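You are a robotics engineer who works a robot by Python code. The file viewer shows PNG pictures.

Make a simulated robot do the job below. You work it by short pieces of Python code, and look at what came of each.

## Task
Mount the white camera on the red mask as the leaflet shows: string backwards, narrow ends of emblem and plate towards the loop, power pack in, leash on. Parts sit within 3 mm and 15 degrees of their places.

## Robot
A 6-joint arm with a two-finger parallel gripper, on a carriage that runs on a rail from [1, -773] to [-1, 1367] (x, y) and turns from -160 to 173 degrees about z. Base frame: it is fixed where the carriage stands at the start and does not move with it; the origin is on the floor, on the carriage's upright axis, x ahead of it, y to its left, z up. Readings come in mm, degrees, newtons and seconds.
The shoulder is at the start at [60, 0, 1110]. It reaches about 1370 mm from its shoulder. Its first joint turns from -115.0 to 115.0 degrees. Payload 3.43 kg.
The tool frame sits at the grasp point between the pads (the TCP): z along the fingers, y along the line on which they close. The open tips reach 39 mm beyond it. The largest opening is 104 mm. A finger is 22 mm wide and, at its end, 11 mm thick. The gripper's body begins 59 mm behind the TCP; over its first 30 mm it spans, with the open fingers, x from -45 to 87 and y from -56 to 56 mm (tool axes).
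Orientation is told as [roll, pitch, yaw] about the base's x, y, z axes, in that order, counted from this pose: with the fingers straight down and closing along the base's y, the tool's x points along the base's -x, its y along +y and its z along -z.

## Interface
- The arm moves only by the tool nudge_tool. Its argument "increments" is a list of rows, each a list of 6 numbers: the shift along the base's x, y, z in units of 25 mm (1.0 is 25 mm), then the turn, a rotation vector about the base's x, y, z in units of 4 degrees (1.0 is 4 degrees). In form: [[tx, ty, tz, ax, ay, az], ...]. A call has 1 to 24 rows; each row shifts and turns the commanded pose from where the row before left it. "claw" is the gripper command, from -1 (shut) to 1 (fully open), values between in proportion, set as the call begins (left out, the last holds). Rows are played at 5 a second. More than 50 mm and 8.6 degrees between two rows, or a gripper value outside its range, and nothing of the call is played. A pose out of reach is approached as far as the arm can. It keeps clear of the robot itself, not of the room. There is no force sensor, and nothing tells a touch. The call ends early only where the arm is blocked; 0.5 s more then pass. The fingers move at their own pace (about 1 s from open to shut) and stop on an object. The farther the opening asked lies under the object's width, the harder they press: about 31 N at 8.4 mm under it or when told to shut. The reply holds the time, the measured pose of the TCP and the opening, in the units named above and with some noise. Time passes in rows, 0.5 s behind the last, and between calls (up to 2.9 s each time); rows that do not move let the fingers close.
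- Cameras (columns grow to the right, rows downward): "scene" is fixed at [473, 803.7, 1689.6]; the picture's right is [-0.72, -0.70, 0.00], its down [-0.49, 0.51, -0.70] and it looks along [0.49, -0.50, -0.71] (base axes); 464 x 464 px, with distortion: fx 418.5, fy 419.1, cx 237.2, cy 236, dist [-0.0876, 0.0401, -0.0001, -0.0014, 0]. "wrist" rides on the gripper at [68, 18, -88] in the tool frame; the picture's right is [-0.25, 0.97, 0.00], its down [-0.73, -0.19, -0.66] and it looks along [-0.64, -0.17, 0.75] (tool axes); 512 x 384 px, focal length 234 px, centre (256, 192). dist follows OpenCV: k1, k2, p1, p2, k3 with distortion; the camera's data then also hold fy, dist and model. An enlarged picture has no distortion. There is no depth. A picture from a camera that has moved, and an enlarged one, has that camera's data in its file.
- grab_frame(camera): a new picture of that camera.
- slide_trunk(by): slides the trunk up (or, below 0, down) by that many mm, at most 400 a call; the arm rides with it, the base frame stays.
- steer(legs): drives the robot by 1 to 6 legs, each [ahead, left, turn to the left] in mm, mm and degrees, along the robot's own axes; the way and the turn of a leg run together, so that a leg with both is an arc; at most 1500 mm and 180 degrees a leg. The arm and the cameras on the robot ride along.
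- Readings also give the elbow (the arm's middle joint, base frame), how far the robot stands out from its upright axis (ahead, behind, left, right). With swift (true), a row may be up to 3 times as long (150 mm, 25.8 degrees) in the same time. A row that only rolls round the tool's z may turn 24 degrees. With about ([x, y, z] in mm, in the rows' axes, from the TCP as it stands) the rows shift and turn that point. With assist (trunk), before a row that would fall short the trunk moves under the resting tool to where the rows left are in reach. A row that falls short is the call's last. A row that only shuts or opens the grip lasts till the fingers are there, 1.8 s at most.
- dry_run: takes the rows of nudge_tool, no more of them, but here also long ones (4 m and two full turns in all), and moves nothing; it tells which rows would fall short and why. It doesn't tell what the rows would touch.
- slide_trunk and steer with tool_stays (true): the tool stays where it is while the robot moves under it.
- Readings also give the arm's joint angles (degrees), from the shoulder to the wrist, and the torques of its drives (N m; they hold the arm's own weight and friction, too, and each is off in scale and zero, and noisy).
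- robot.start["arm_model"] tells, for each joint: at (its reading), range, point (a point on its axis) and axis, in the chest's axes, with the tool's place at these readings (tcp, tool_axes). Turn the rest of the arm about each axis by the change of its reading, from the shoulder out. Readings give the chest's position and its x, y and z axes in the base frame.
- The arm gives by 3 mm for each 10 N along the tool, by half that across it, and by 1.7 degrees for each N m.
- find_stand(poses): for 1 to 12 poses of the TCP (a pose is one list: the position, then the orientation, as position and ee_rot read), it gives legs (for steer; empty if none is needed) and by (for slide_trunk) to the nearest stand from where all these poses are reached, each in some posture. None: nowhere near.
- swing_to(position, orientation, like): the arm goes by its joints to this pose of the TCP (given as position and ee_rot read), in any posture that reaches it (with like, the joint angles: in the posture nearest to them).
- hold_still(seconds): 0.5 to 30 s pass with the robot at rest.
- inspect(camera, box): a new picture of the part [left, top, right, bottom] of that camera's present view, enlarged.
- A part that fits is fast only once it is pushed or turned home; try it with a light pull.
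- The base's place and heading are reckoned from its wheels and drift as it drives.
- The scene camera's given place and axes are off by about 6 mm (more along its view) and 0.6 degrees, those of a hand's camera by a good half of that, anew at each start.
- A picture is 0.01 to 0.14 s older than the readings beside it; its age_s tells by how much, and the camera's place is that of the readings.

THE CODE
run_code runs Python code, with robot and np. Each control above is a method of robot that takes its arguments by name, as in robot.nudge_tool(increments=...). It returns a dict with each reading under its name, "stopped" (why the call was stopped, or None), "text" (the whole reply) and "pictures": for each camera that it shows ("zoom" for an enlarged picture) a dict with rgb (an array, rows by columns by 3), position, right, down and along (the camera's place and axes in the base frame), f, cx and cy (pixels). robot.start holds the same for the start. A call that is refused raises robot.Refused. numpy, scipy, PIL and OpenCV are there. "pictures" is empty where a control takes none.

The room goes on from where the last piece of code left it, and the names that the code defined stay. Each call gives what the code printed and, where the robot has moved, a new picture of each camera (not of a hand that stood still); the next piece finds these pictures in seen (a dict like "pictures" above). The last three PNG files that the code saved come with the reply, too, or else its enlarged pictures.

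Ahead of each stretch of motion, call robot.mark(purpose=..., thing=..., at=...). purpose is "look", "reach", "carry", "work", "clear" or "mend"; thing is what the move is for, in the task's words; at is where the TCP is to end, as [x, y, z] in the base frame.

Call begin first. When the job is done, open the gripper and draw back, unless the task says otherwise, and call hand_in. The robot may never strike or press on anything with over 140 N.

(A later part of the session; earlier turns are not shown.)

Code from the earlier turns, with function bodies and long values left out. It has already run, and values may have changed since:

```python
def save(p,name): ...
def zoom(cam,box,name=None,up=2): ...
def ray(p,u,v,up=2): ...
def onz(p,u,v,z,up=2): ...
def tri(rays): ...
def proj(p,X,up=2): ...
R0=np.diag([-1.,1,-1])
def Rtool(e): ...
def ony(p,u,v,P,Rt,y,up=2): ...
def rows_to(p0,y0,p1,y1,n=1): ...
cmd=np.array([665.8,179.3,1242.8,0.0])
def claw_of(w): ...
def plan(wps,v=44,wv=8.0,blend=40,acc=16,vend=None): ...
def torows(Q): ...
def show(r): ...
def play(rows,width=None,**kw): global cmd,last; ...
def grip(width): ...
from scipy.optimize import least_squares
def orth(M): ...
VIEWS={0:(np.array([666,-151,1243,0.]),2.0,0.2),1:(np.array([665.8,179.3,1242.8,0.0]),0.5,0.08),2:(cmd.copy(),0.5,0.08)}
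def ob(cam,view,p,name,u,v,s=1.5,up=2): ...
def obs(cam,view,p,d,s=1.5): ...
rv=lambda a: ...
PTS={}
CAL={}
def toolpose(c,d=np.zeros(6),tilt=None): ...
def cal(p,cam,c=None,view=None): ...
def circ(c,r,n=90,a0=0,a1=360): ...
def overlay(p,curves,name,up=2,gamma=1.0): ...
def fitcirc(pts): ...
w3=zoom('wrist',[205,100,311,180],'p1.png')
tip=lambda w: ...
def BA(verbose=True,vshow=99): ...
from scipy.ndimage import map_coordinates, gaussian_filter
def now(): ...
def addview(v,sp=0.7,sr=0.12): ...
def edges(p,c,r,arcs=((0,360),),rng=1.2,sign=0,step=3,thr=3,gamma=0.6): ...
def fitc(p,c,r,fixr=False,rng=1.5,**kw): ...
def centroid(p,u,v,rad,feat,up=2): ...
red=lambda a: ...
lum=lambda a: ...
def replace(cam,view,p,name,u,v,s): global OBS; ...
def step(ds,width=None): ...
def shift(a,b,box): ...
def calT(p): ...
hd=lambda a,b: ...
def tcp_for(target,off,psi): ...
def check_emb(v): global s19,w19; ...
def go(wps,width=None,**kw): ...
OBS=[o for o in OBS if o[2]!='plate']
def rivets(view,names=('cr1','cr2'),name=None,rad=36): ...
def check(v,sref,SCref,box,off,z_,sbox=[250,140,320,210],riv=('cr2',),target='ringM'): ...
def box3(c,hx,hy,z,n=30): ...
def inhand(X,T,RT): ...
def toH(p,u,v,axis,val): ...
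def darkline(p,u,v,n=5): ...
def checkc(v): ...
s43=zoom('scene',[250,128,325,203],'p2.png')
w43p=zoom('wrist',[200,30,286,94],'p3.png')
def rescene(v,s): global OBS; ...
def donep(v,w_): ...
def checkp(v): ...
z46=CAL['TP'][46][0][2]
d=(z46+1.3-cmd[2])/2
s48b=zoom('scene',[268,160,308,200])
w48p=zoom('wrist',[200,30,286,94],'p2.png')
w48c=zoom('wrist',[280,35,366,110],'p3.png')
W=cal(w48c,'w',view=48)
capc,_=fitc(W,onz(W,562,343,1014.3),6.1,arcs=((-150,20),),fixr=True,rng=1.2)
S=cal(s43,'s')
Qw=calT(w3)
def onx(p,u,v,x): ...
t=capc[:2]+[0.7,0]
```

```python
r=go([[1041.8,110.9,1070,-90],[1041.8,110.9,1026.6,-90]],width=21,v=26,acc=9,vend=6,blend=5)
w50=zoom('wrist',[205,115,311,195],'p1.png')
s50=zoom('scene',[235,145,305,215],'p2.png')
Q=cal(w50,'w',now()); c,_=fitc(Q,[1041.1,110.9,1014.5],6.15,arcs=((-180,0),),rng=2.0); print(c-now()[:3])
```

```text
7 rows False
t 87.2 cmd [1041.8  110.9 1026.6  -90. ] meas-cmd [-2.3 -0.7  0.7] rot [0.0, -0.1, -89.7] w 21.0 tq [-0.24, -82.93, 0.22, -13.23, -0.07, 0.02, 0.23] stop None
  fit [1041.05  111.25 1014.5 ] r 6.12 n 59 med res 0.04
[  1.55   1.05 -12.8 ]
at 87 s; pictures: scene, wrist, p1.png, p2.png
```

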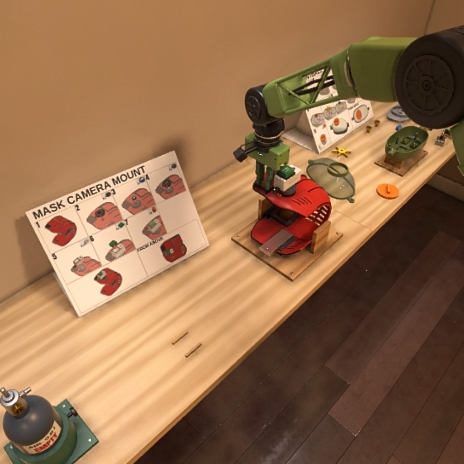

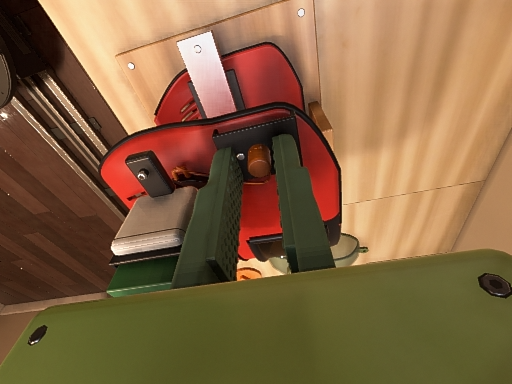

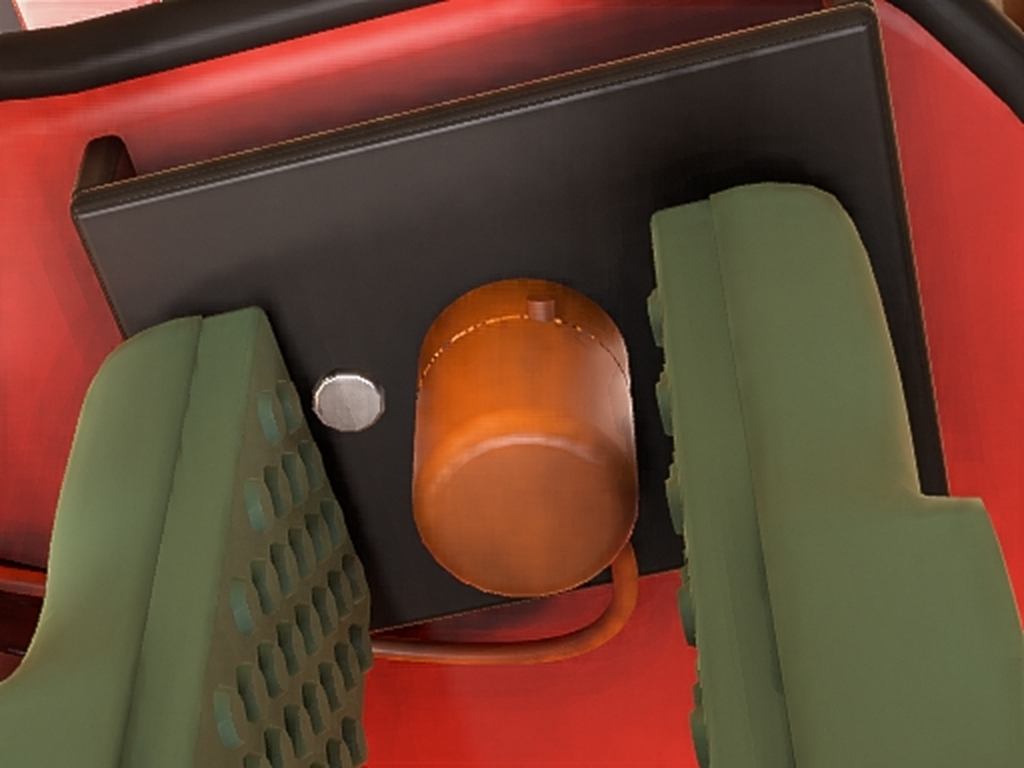

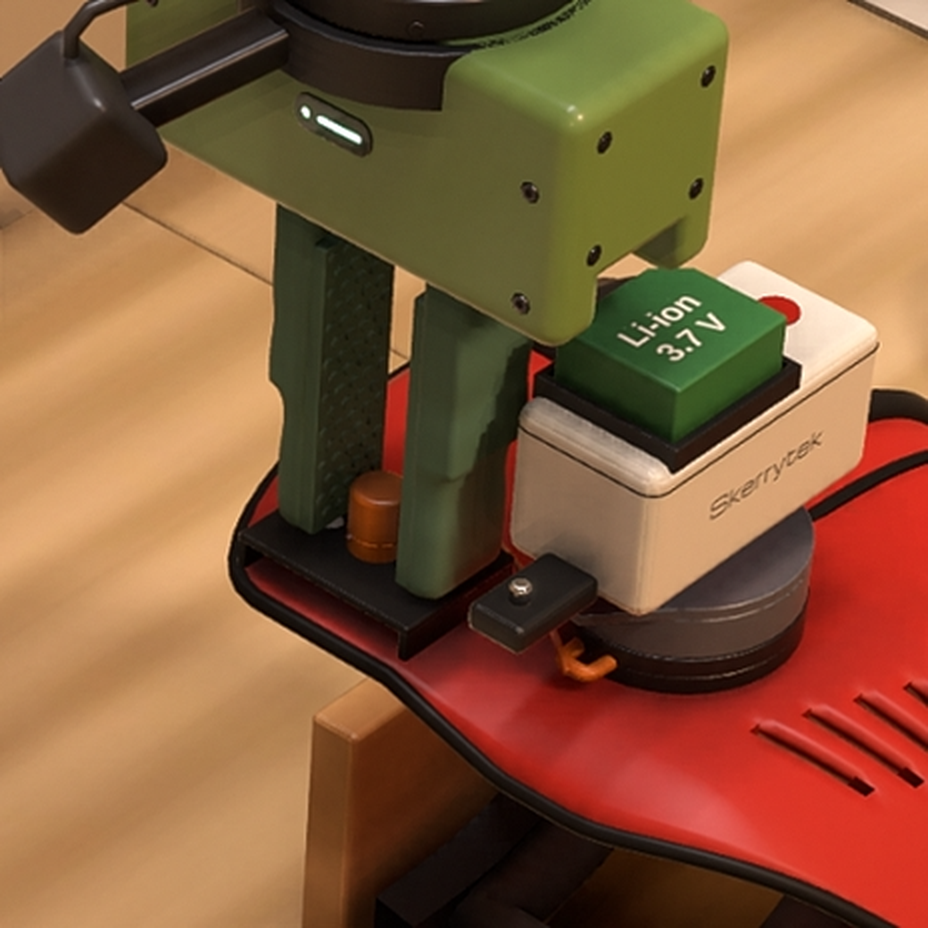

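```python
addview(50); w50p=zoom('wrist',[100,140,186,204]); 
ob('w',50,w50,'cr2',348,402,3)
obs('s',50,s50,dict(Te1=(604,142),Te2=(708,76),Te3=(593,255),Te4=(696,188),Ts3=(529,191),Ts4=(519,303)),1)
BA([],1); T50=CAL['TP'][50][0]; cz=1014.4-T50[2]; print(T50,cz)
robot.mark(purpose='reach',thing='leash cap',at=[1041.8,110.9,1026.6])
grip(3)
w51=zoom('wrist',[205,115,311,195]); Q=calT(w51); qT,_=fitc(Q,[-1,0,cz],6.12,arcs=((-100,35),),rng=1.8,fixr=True)
t=tcp_for(PTS['pin'],qT,-90)+[0.8,0.1]
robot.mark(purpose='carry',thing='leash cap',at=[float(t[0]),float(t[1]),1058])
r=go([[1041.8,112,1042,-90],[1036,t[1]+1,1068,-90],[*t,1070,-90],[*t,1058,-90]],v=20,acc=8,vend=5,blend=[8,10,8])
w52=zoom('wrist',[205,100,311,195],'p1.png')
s52=zoom('scene',[240,140,315,215],'p2.png')
s52b=zoom('scene',[258,170,298,210],'p3.png')
```

```text
scene [ 3.55  2.86  3.69 -0.7  -0.23 -0.28] mount [ 1.03 -0.32  0.   -0.18 -0.1   0.08] sd [0.32 0.28 0.68 0.11 0.14 0.07] 
finger [-0.44  0.69  0.03 -0.  ] tilt [-0.04  0.06] rms 0.4358384717376835
view 50 true-prior [ 0.07 -0.25  0.24  0.08 -0.03 -0.04] true-cmd [-2.23 -0.95  0.94] prior-cmd [-2.3 -0.7  0.7]
[1039.57  109.95 1027.54] -13.143765100160522
t 87.9 cmd [1041.8  110.9 1026.6  -90. ] meas-cmd [-2.3 -0.6  0.6] rot [0.0, -0.1, -89.7] w 12.3 tq [0.41, -82.33, 0.11, -13.73, -0.06, 0.12, 0.17] stop None
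  fit [ -1.06  -0.45 -13.14] r 6.12 n 44 med res 0.05
8 rows False
t 89.8 cmd [ 990.93  128.4  1058.    -90.  ] meas-cmd [ 0.67 -0.2   0.7 ] rot [0.0, -0.1, -89.7] w 12.3 tq [0.33, -77.98, 0.35, -12.77, -0.01, -0.01, 0.21] stop None
at 91 s; pictures: scene, wrist, p1.png, p2.png, p3.png
```

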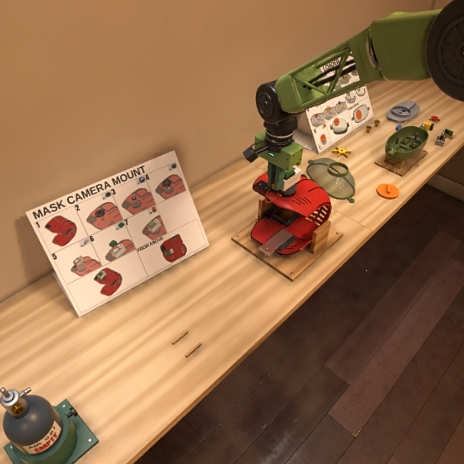

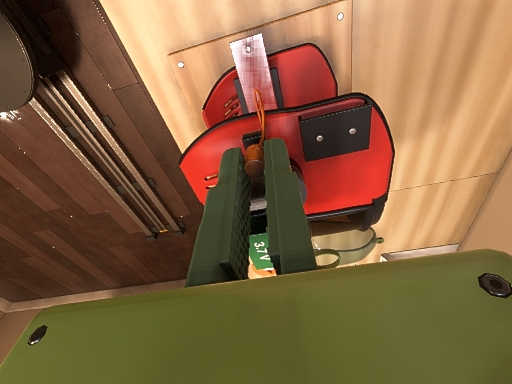

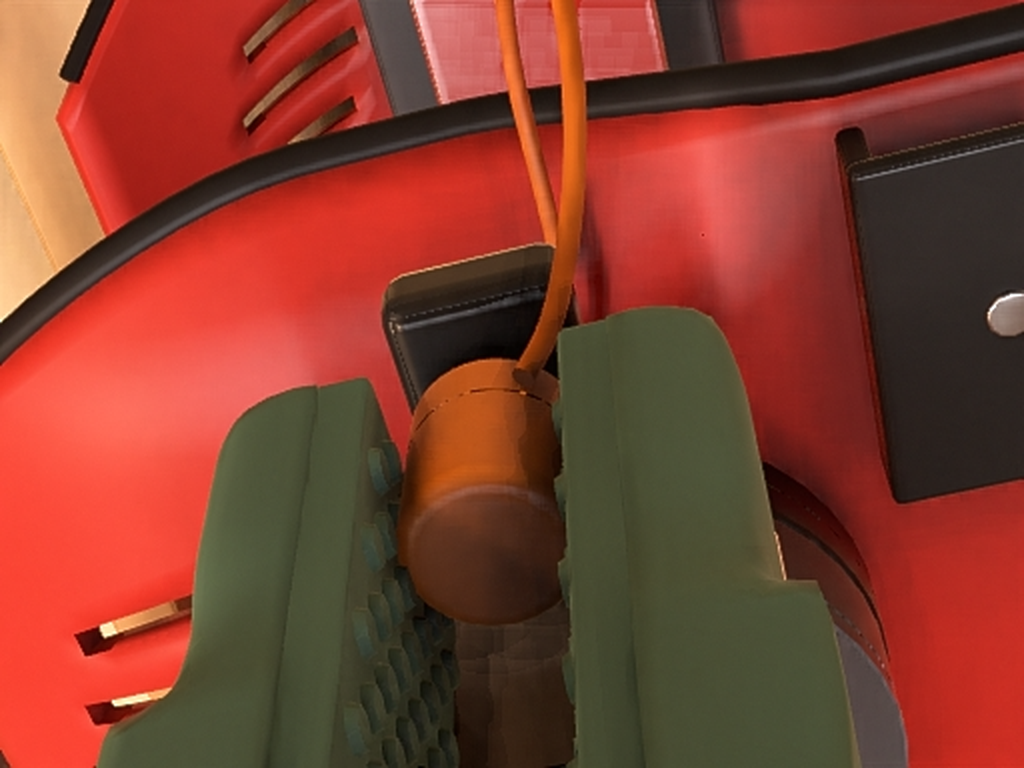

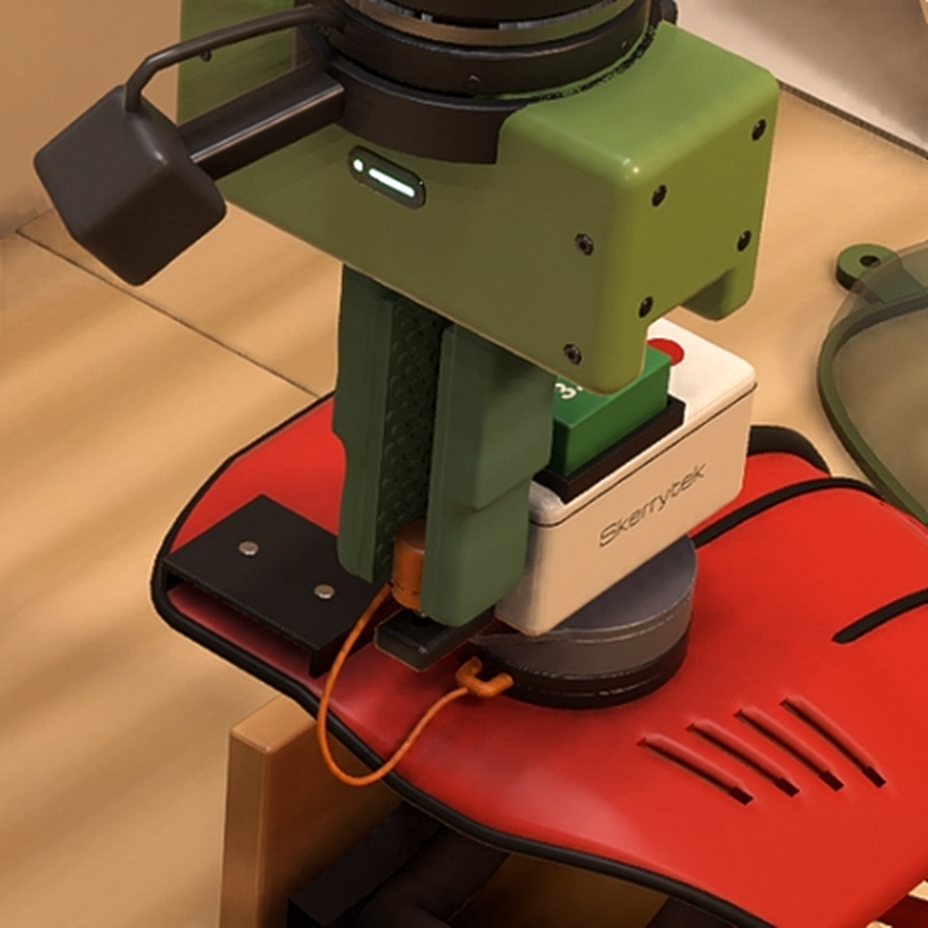

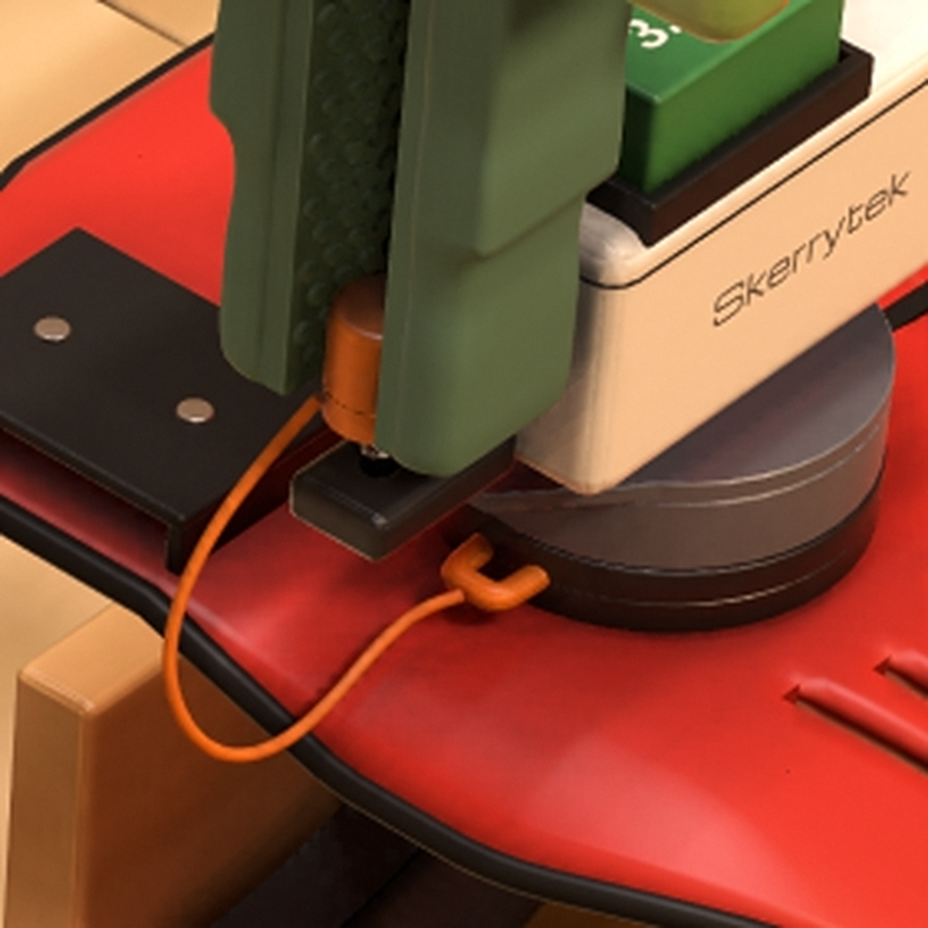

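```python
SC52=dict(Te1=(658,195),Te2=(758,129),Te3=(645,307),Te4=(743,240),Ts3=(584,243),Ts4=(572,354))
addview(52); rivets(52,rad=34); obs('s',52,s52,SC52,1)
BA(['pin'],1); T,RT=CAL['TP'][52]
Q=calT(w52); top,_=fitc(Q,qT,6.12,arcs=((-100,35),),rng=1.8,fixr=True); bot,_=fitc(Q,top-[0,0,14],6.12,arcs=((185,250),),rng=1.2,fixr=True)
S=cal(s52b,'s'); W=cal(w52,'w',view=52)
e=inhand(top-[0,0,14],T,RT)[0]; print('TCP',T,'foot',e,'pin-foot',PTS['pin']-e)
cs,_=fitc(S,e,6.12,arcs=((50,125),),rng=1.0,fixr=True)
cur=[circ(e,6.12,40),circ(e+[0,0,14],6.12,40),circ(PTS['pin'],2.2,16),circ(PTS['pin']-[0,0,3.3],2.2,16)]
overlay(W,cur,'p1.png',gamma=0.55); overlay(S,cur,'p2.png',gamma=0.55)
```

```text
cr1 [544.98 387.55  33.8 ] tool true-read [-1.5  -0.03  0.  ]
cr2 [544.65 379.69  32.74] tool true-read [-1.52  0.02  0.  ]
scene [ 3.52  2.96  3.52 -0.71 -0.23 -0.28] mount [ 1.02 -0.3   0.01 -0.17 -0.1   0.09] sd [0.32 0.28 0.68 0.11 0.14 0.07] 
finger [-0.44  0.69  0.03 -0.  ] tilt [-0.04  0.06] rms 0.4338377285351372
view 52 true-prior [-1.33  0.03  0.32  0.05  0.13 -0.  ] true-cmd [-0.66 -0.17  1.02] prior-cmd [ 0.67 -0.2   0.7 ]
pin [ 989.73  129.35 1028.44] [0.19 0.24 0.71]
  fit [ -1.25  -0.52 -13.14] r 6.12 n 45 med res 0.05
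  fit [ -1.11  -0.15 -27.14] r 6.12 n 21 med res 0.01
TCP [ 990.27  128.23 1059.02] foot [ 989.67  129.53 1031.88] pin-foot [ 0.06 -0.18 -3.44]
  fit [ 988.53  129.41 1031.88] r 6.12 n 19 med res 0.13
at 91 s; pictures: p1.png, p2.png
```

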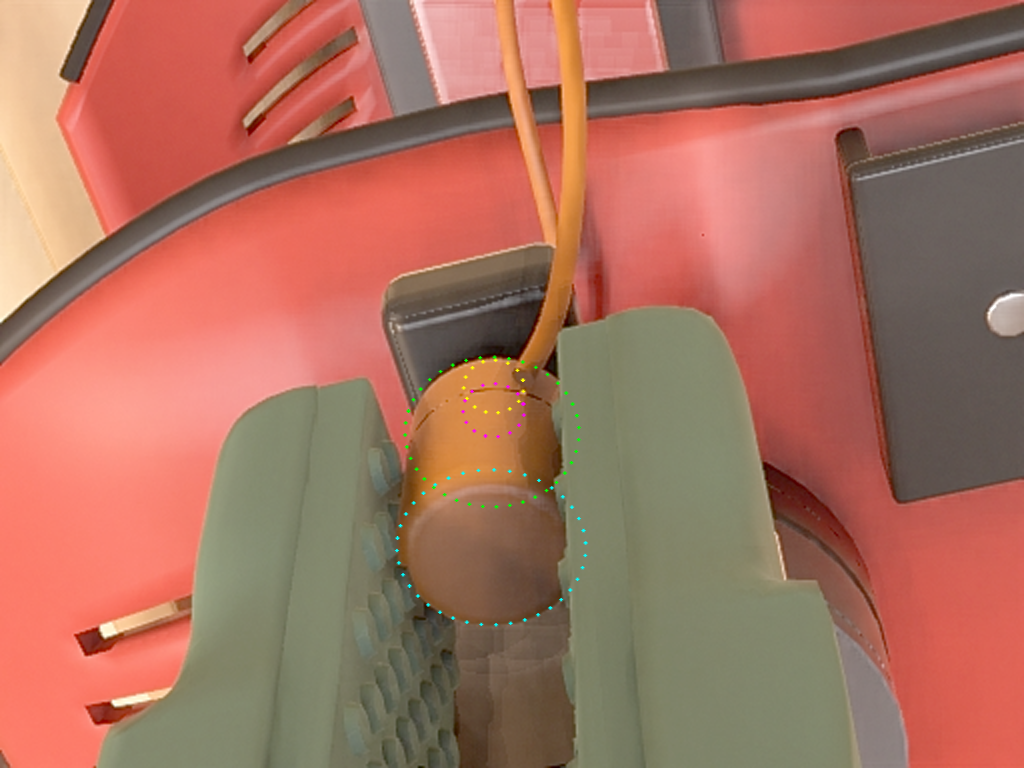

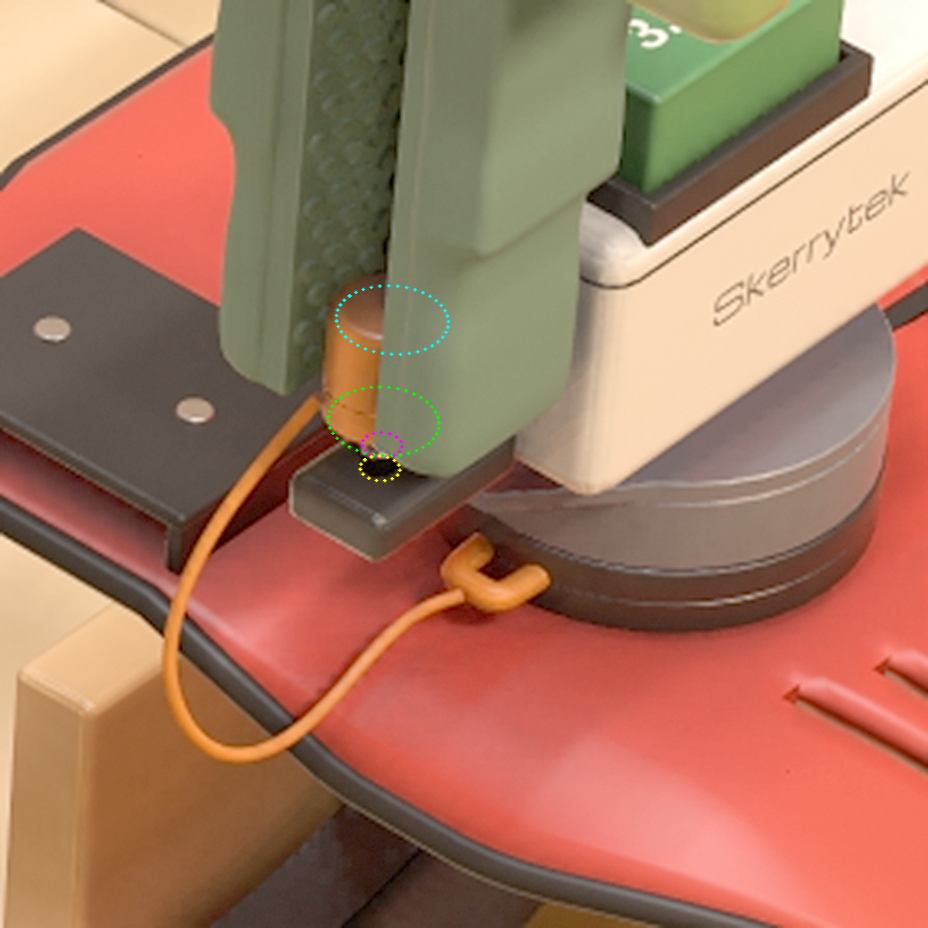

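```python
for n,q in dict(cr1=(52,328),cr2=(195,410)).items():
    print(n,proj(S,PTS[n]),np.array(centroid(s52b,*q,16,lum)))
print(proj(cal(s48b,'s'),PTS['pin']),proj(S,PTS['pin']),proj(S,PTS['pin']-[0,0,3.3]))
def crop(p,box,name,curves=(),k=8,gamma=0.55):
    l,t,r_,b=[int(v/2) for v in box]; q=dict(p); q['rgb']=np.asarray(p['rgb'])[t:b,l:r_]; q['cx']=p['cx']-l; q['cy']=p['cy']-t
    overlay(q,curves,name,up=k,gamma=gamma); return q
Sc=crop(S,(260,250,500,520),'p1.png',[circ(PTS['pin'],2.2,16),circ(PTS['pin']-[0,0,3.3],2.2,16)])
Sd=crop(cal(s48b,'s'),(30,560,300,800),'p2.png',[circ(PTS['pin'],2.2,16),circ(PTS['pin']-[0,0,3.3],2.2,16)])
```

```text
cr1 [ 52.51 329.07] [ 52.07 328.66  14.17]
cr2 [194.11 410.26] [194.5  410.23  14.63]
[149.97 675.59] [381.61 444.41] [379.58 467.93]
at 91 s; pictures: p1.png, p2.png
```

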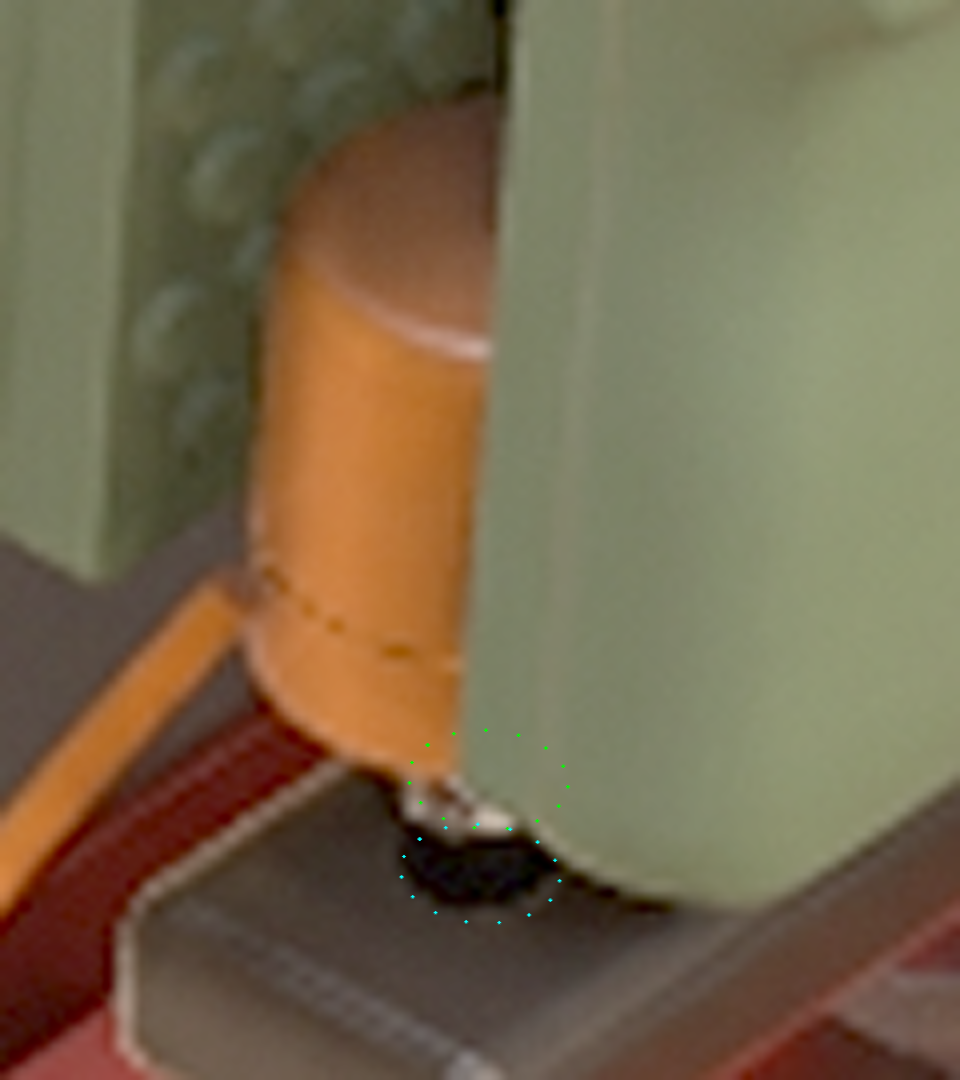

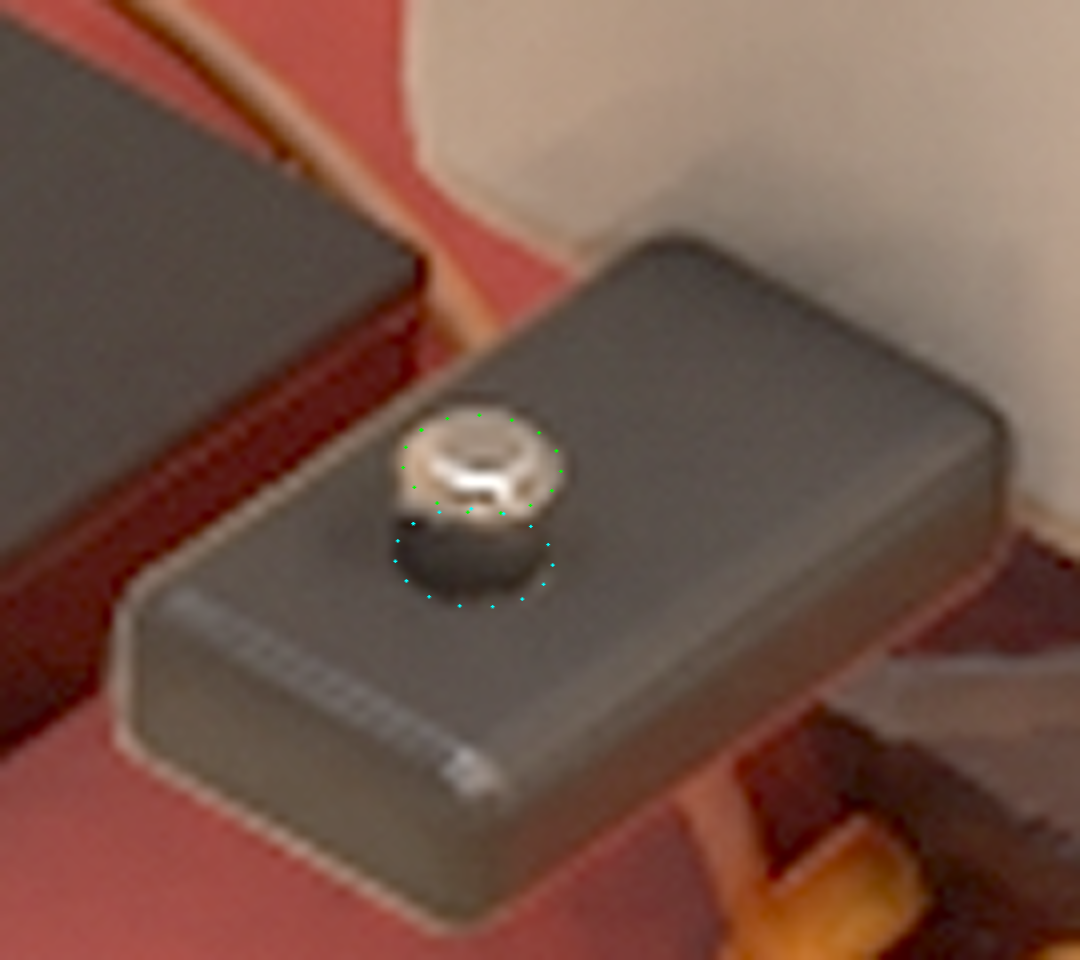

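```python
DATA=[(Sc,8,'seam',[(270,575),(335,627),(397,650),(450,664)]),(Sc,8,'bot',[(255,675),(300,732),(360,765),(430,780)]),(Sc,8,'top',[(300,183),(380,122),(470,97)]),
 (W,2,'seam',[(420,418),(445,400),(490,390),(535,397)]),(W,2,'bot',[(425,389),(450,368),(490,359)]),(W,2,'top',[(410,585),(450,616),(495,624),(540,612)])]
def rs(x):
    o=[]
    for p,up,k,L in DATA:
        z_=x[2]+{'bot':0,'seam':x[3],'top':x[4]}[k]
        o+=[np.linalg.norm(onz(p,*q,z_,up)[:2]-x[:2])-x[5] for q in L]
    return np.r_[o,(x[5]-6.1)*1.0,(x[4]-13.7)*0.2]
s_=least_squares(rs,[*e,3.3,13.7,6.1]); print(s_.x,s_.fun); foot=s_.x[:3]
qF=(RT@R0.T).T@(foot-T); print('foot in hand',qF,'pin-foot',PTS['pin']-foot)
```

```text
[ 990.05  130.63 1033.47    4.1    14.34    5.86] [ 0.13 -0.02 -0.11  0.06  0.02  0.07  0.11  0.01 -0.14 -0.08  0.29  0.16  0.02 -0.13  0.05 -0.14 -0.09 -0.17  0.04 -0.06 -0.1  -0.16 -0.24  0.13]
foot in hand [ -2.35  -0.14 -25.55] pin-foot [-0.31 -1.28 -5.03]
at 91 s; pictures: none, as the robot has not moved
```

```python
s2_=least_squares(lambda x:rs(np.r_[x,6.05]),s_.x[:5]); print(s2_.x)
foot=(s_.x[:3]+s2_.x[:3])/2; qF=(RT@R0.T).T@(foot-T); d=PTS['pin']-foot; print(qF,d)
def checkk(v):
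    s=zoom('scene',[240,140,315,215]); w_=zoom('wrist',[205,100,311,195]); addview(v,0.8,0.12); rivets(v,rad=34)
    sh=shift(s52,s,(562,172,680,372)); obs('s',v,s,{k:np.array(SC52[k])+sh for k in('Te1','Te3','Ts3','Ts4')},1)
    print(sh,'in hand',shift(w52,w_,(420,470,550,630)))
    BA([],1); T,RT=CAL['TP'][v]; e=inhand(qF,T,RT)[0]
    print('TCP',T,'foot',e,'pin-foot',PTS['pin']-e)
    sb=cal(zoom('scene',[258,170,298,210]),'s'); crop(sb,(240,250,520,570),'p1.png',[circ(e,6.05,40),circ(PTS['pin']-[0,0,3.2],6.05,40)],k=6); return s,w_,e
robot.mark(purpose='carry',thing='leash cap',at=[float(cmd[0]+d[0]),float(cmd[1]+d[1]),1050])
r=step([(d[0],d[1],-2),(0,0,d[2]+0.9+2)])
s53,w53,e=checkk(53)
```

```text
[ 990.1   130.46 1033.5     4.11   13.97]
[ -2.27  -0.11 -25.54] [-0.34 -1.19 -5.05]
t 91.5 cmd [ 990.59  127.21 1053.85  -90.  ] meas-cmd [-2.49 -1.51  0.35] rot [0.0, -0.1, -89.7] w 12.3 tq [0.17, -79.06, 0.49, -12.87, -0.09, -0.04, 0.21] stop None
cr1 [495.79 410.75  34.72] tool true-read [0.99 1.11 0.  ]
cr2 [507.62 416.96  33.78] tool true-read [0.94 1.15 0.  ]
[12.81 10.71] in hand [ 0.2  -0.12]
scene [ 3.5   3.25  3.14 -0.73 -0.24 -0.28] mount [ 1.   -0.28  0.   -0.16 -0.09  0.09] sd [0.32 0.28 0.68 0.11 0.14 0.07] 
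finger [-0.44  0.69  0.04 -0.  ] tilt [-0.04  0.06] rms 0.4371846932766663
view 53 true-prior [0.74 1.05 1.62 0.59 0.16 0.17] true-cmd [-1.75 -0.46  1.97] prior-cmd [-2.49 -1.51  0.35]
TCP [ 988.84  126.75 1055.82] foot [ 988.62  129.3  1030.31] pin-foot [ 1.11  0.01 -1.91]
at 92 s; pictures: scene, wrist, p1.png
```

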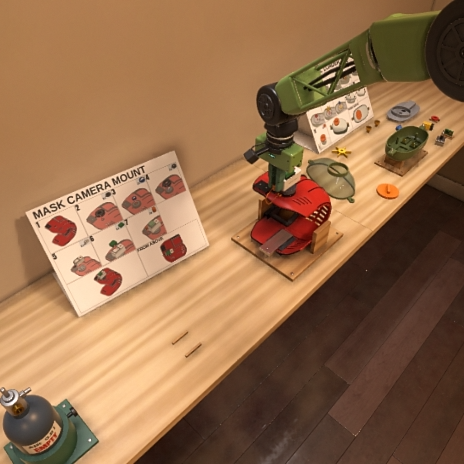

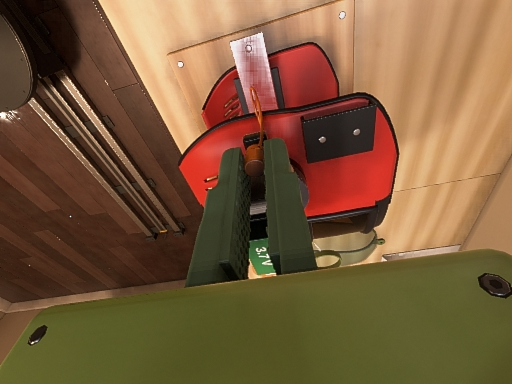

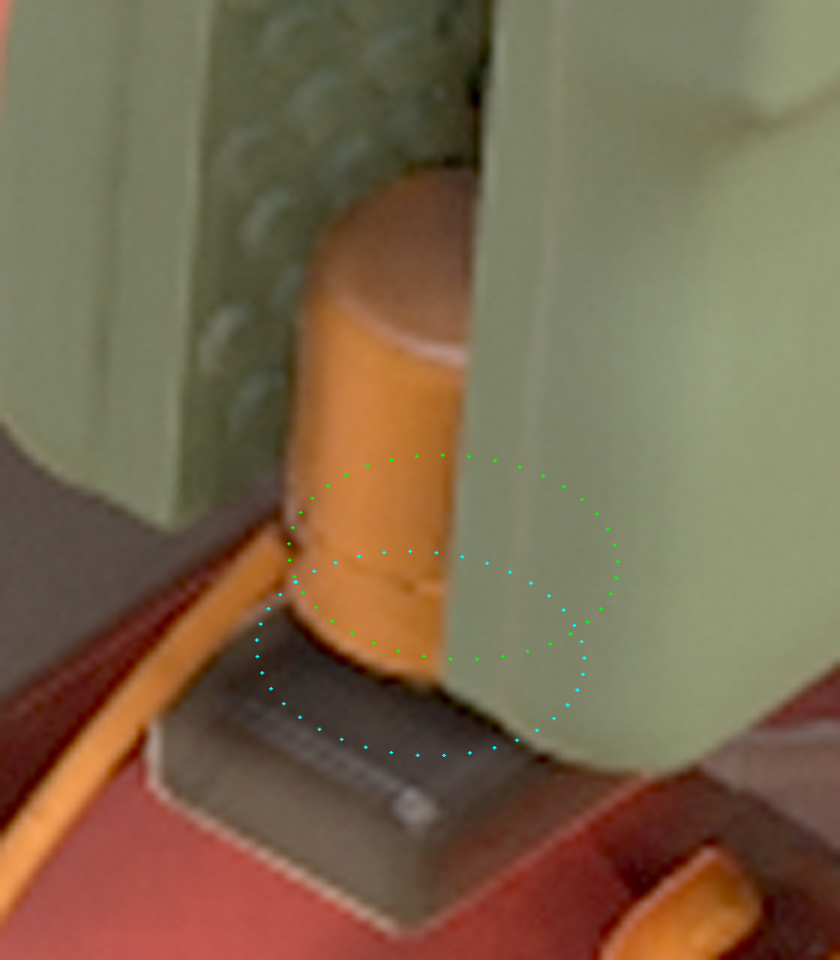

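```python
def screws(v,s,sref,SC):
    global OBS
    OBS=[o for o in OBS if not(o[0]=='s' and o[1]==v)]
    Sq=cal(s,'s'); Tp,Rp=toolpose(VIEWS[v][0]); out={}
    for k in SC:
        q=proj(Sq,Tp+Rp@PTS[k]); g=gaussian_filter(np.asarray(s['rgb'],float)[...,1],2.0); u,w_=int(q[0]/2),int(q[1]/2)
        sub=g[w_-8:w_+9,u-8:u+9]; j,i=np.unravel_index(sub.argmin(),sub.shape); u+=i-8; w_+=j-8
        def cen(p,u,w_):
            g=np.asarray(p['rgb'],float)[...,1]; u=int(round(u));w_=int(round(w_)); sub=g[w_-7:w_+8,u-7:u+8]; bg=np.median(np.r_[sub[0],sub[-1],sub[:,0],sub[:,-1]])
            m=np.clip((bg-sub)/bg-0.15,0,0.3); yy,xx=np.mgrid[-7:8,-7:8]; return np.array([u+(m*xx).sum()/m.sum(),w_+(m*yy).sum()/m.sum()])*2+.5
        out[k]=np.array(SC[k])+cen(s,u,w_)-cen(sref,SC[k][0]/2,SC[k][1]/2)
    print({k:(out[k]-SC[k]).round(1).tolist() for k in SC}); obs('s',v,s,out,1)
def donek(v):
    BA([],1); T,RT=CAL['TP'][v]; e=inhand(qF,T,RT)[0]
    print('TCP',T,'foot',e,'pin-foot',PTS['pin']-e)
    sb=cal(zoom('scene',[258,170,298,210]),'s'); crop(sb,(240,250,520,570),'p1.png',[circ(e,6.05,40),circ(PTS['pin']-[0,0,3.2],6.05,40)],k=6); return e
SCk={k:SC52[k] for k in('Te1','Te3','Ts3','Ts4')}
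screws(53,s53,s52,SCk); e=donek(53)
```

```text
{'Te1': [7.1, 20.4], 'Te3': [8.0, 20.7], 'Ts3': [6.8, 20.2], 'Ts4': [7.0, 19.2]}
scene [ 3.47  3.01  3.41 -0.71 -0.24 -0.28] mount [ 1.03 -0.28  0.   -0.17 -0.1   0.09] sd [0.32 0.28 0.68 0.11 0.14 0.07] 
finger [-0.44  0.69  0.03 -0.  ] tilt [-0.04  0.06] rms 0.4347733302309427
view 53 true-prior [0.97 1.19 0.35 0.04 0.09 0.  ] true-cmd [-1.52 -0.32  0.7 ] prior-cmd [-2.49 -1.51  0.35]
TCP [ 989.07  126.89 1054.55] foot [ 988.89  129.2  1029.02] pin-foot [ 0.83  0.12 -0.58]
at 92 s; pictures: p1.png
```

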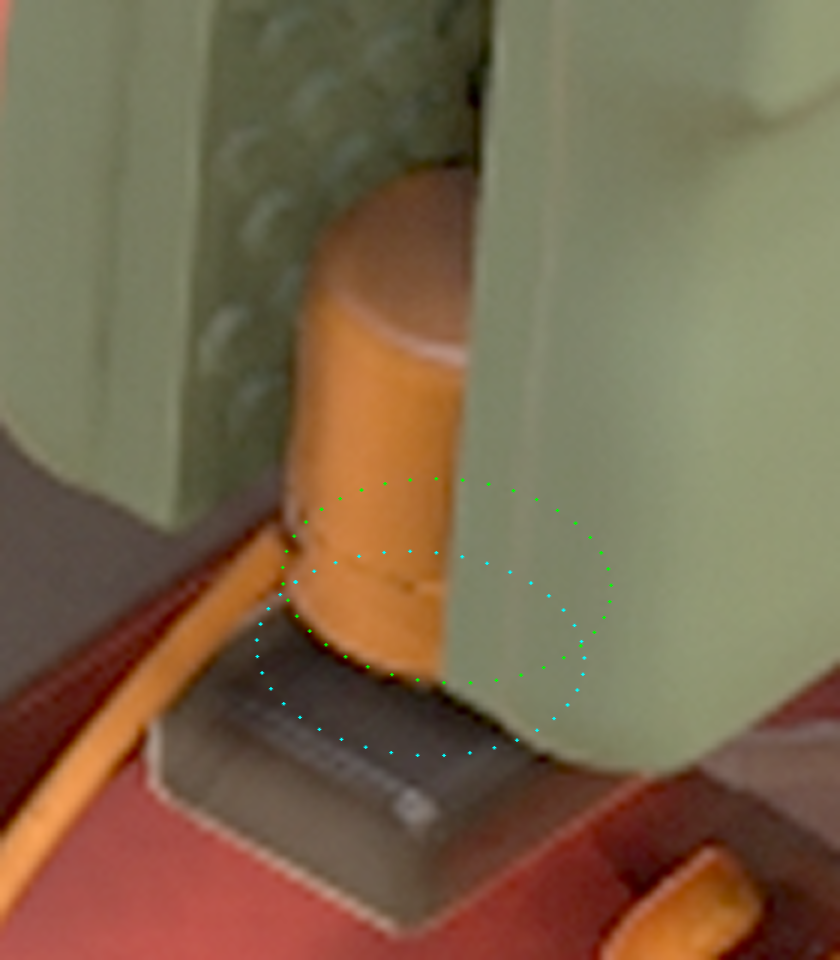

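```python
def checkk(v):
    s=zoom('scene',[240,140,315,215]); w_=zoom('wrist',[205,100,311,195]); addview(v,0.8,0.12); rivets(v,rad=34)
    print('in hand',shift(w52,w_,(420,470,550,630))); screws(v,s,s52,SCk); return s,w_,donek(v)
r=step([(0.75,0.15,0),(0,0,-1.2),(0,0,-1.4),(0,0,-1.4)])
s54,w54,e=checkk(54)
```

```text
t 92.7 cmd [ 991.34  127.36 1049.85  -90.  ] meas-cmd [-1.74  0.74  2.45] rot [-0.1, 0.0, -89.7] w 12.3 tq [-1.21, -76.51, 0.43, -13.15, 0.1, 0.02, 0.2] stop None
cr1 [524.49 397.03  35.08] tool true-read [-0.23  0.42  0.  ]
cr2 [518.07 391.21  34.09] tool true-read [0.03 0.42 0.  ]
in hand [1.66 0.49]
{'Te1': [-1.7, 32.6], 'Te3': [-1.2, 31.3], 'Ts3': [-1.4, 32.4], 'Ts4': [-1.1, 30.8]}
scene [ 3.41  3.1   3.29 -0.72 -0.24 -0.28] mount [ 1.02 -0.27  0.   -0.16 -0.1   0.09] sd [0.32 0.28 0.68 0.11 0.14 0.07] 
finger [-0.44  0.69  0.03 -0.  ] tilt [-0.04  0.06] rms 0.4353743748405702
view 54 true-prior [0.05 0.25 0.02 0.05 0.11 0.01] true-cmd [-1.69  1.    2.47] prior-cmd [-1.74  0.74  2.45]
TCP [ 989.65  128.35 1052.32] foot [ 989.46  130.67 1026.79] pin-foot [ 0.27 -1.36  1.65]
at 93 s; pictures: scene, wrist, p1.png
```

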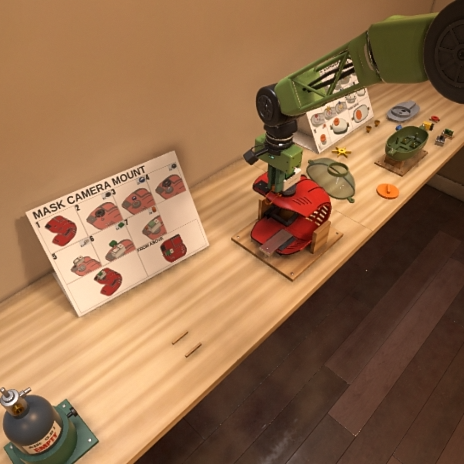

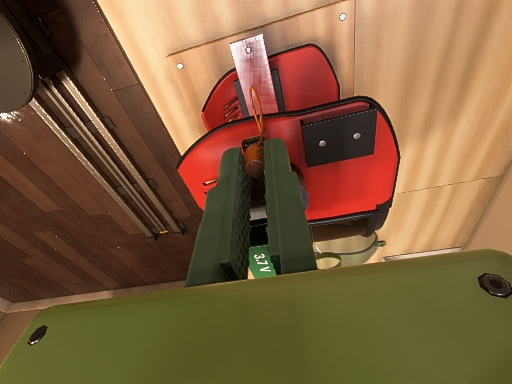

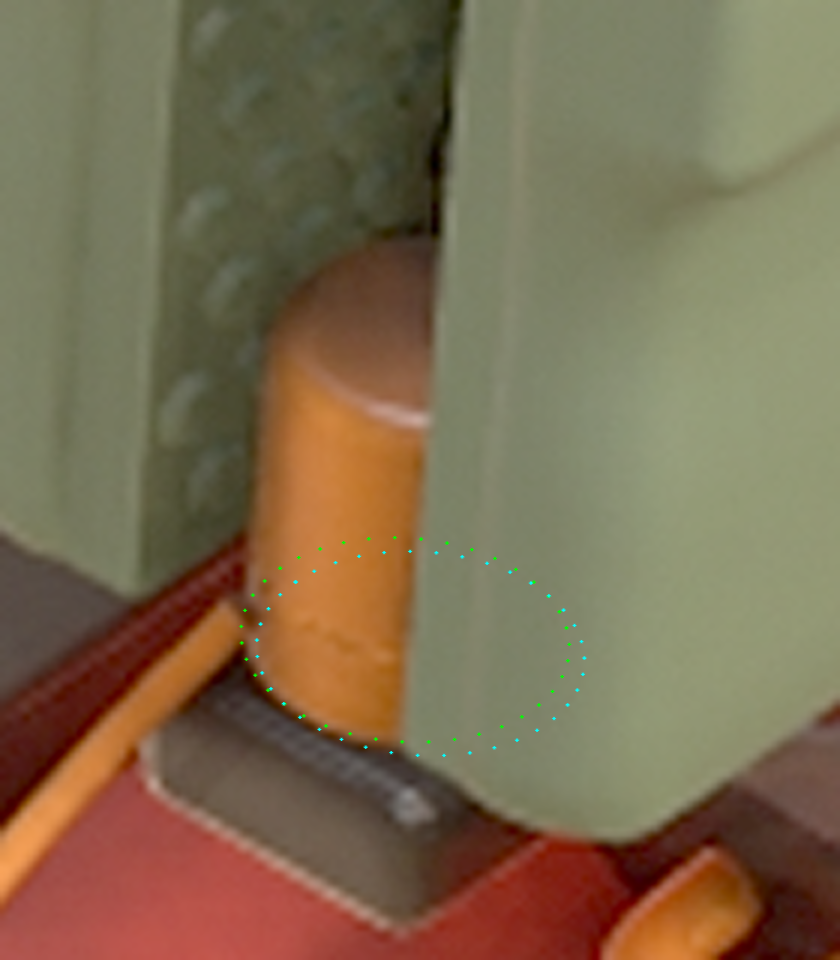

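```python
robot.mark(purpose='work',thing='leash cap',at=[991.3,126.5,1045.5])
r=step([(0,-0.9,-0.5),(0,0,-1.3),(0,0,-1.3),(0,0,-1.2)])
s55,w55,e=checkk(55)
```

```text
t 93.6 cmd [ 991.34  126.46 1045.55  -90.  ] meas-cmd [-1.74  1.64  6.65] rot [0.1, 0.1, -89.8] w 12.3 tq [4.02, -68.92, 0.02, -9.96, -0.84, -0.07, 0.2] stop None
cr1 [526.39 398.96  35.14] tool true-read [-0.25  0.59  0.  ]
cr2 [519.72 393.17  34.1 ] tool true-read [0.   0.56 0.  ]
in hand [2.25 1.89]
{'Te1': [-0.2, 34.4], 'Te3': [-0.7, 33.2], 'Ts3': [0.3, 34.0], 'Ts4': [0.3, 33.1]}
scene [ 3.41  3.22  3.2  -0.73 -0.25 -0.28] mount [ 1.01 -0.27 -0.   -0.16 -0.1   0.09] sd [0.32 0.28 0.68 0.11 0.14 0.07] 
finger [-0.44  0.69  0.03 -0.  ] tilt [-0.04  0.06] rms 0.43619042860214263
view 55 true-prior [-0.04  0.17 -0.22  0.11  0.03  0.07] true-cmd [-1.78  1.81  6.43] prior-cmd [-1.74  1.64  6.65]
TCP [ 989.56  128.27 1051.98] foot [ 989.4   130.61 1026.45] pin-foot [ 0.33 -1.31  1.99]
at 94 s; pictures: scene, wrist, p1.png
```

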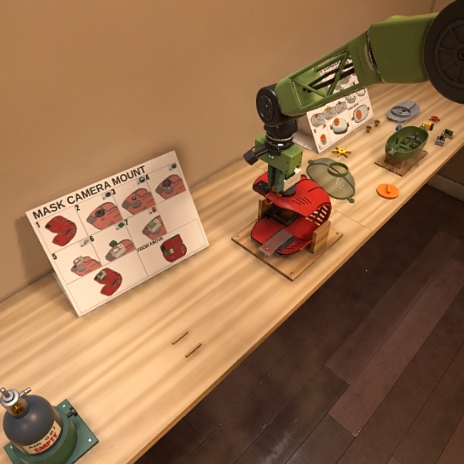

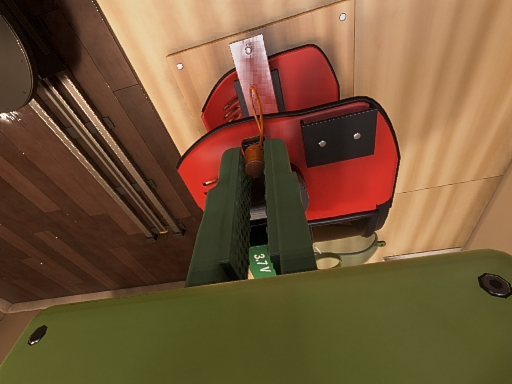

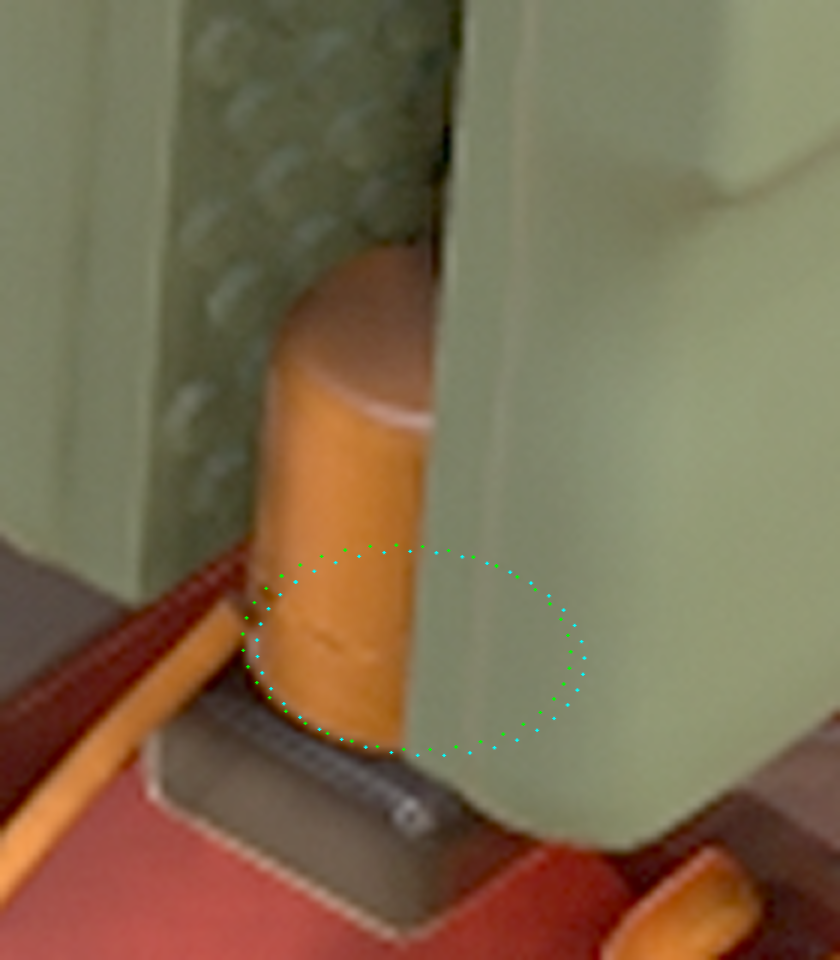

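```python
robot.mark(purpose='work',thing='leash cap',at=[991.3,127,1053.3])
r=step([(0,0.3,3.9),(0,0.3,3.9)])
s56,w56,e=checkk(56)
overlay(cal(w56,'w',view=56),[circ(PTS['pin']-[0,0,3],6.05,40)],'p2.png',gamma=0.55)
```

```text
t 94.2 cmd [ 991.34  127.06 1053.35  -90.  ] meas-cmd [-1.84  0.74 -0.55] rot [0.0, 0.3, -89.6] w 12.3 tq [0.68, -84.26, 0.3, -14.58, -0.56, 0.48, 0.27] stop None
cr1 [524.6  401.37  35.04] tool true-read [-0.27  0.39  0.  ]
cr2 [519.2  395.84  34.08] tool true-read [-0.07  0.46  0.  ]
in hand [2.95 3.32]
{'Te1': [1.9, 34.8], 'Te3': [1.4, 33.4], 'Ts3': [2.2, 33.9], 'Ts4': [2.0, 33.0]}
scene [ 3.42  3.19  3.29 -0.73 -0.24 -0.28] mount [ 1.01 -0.27 -0.   -0.16 -0.1   0.09] sd [0.32 0.28 0.68 0.11 0.14 0.07] 
finger [-0.44  0.69  0.03 -0.  ] tilt [-0.04  0.06] rms 0.4354501668173199
view 56 true-prior [-0.02  0.01 -0.76 -0.02 -0.04 -0.02] true-cmd [-1.86  0.75 -1.31] prior-cmd [-1.84  0.74 -0.55]
TCP [ 989.48  127.81 1052.04] foot [ 989.35  130.09 1026.5 ] pin-foot [ 0.38 -0.79  1.96]
at 94 s; pictures: scene, wrist, p1.png, p2.png
```

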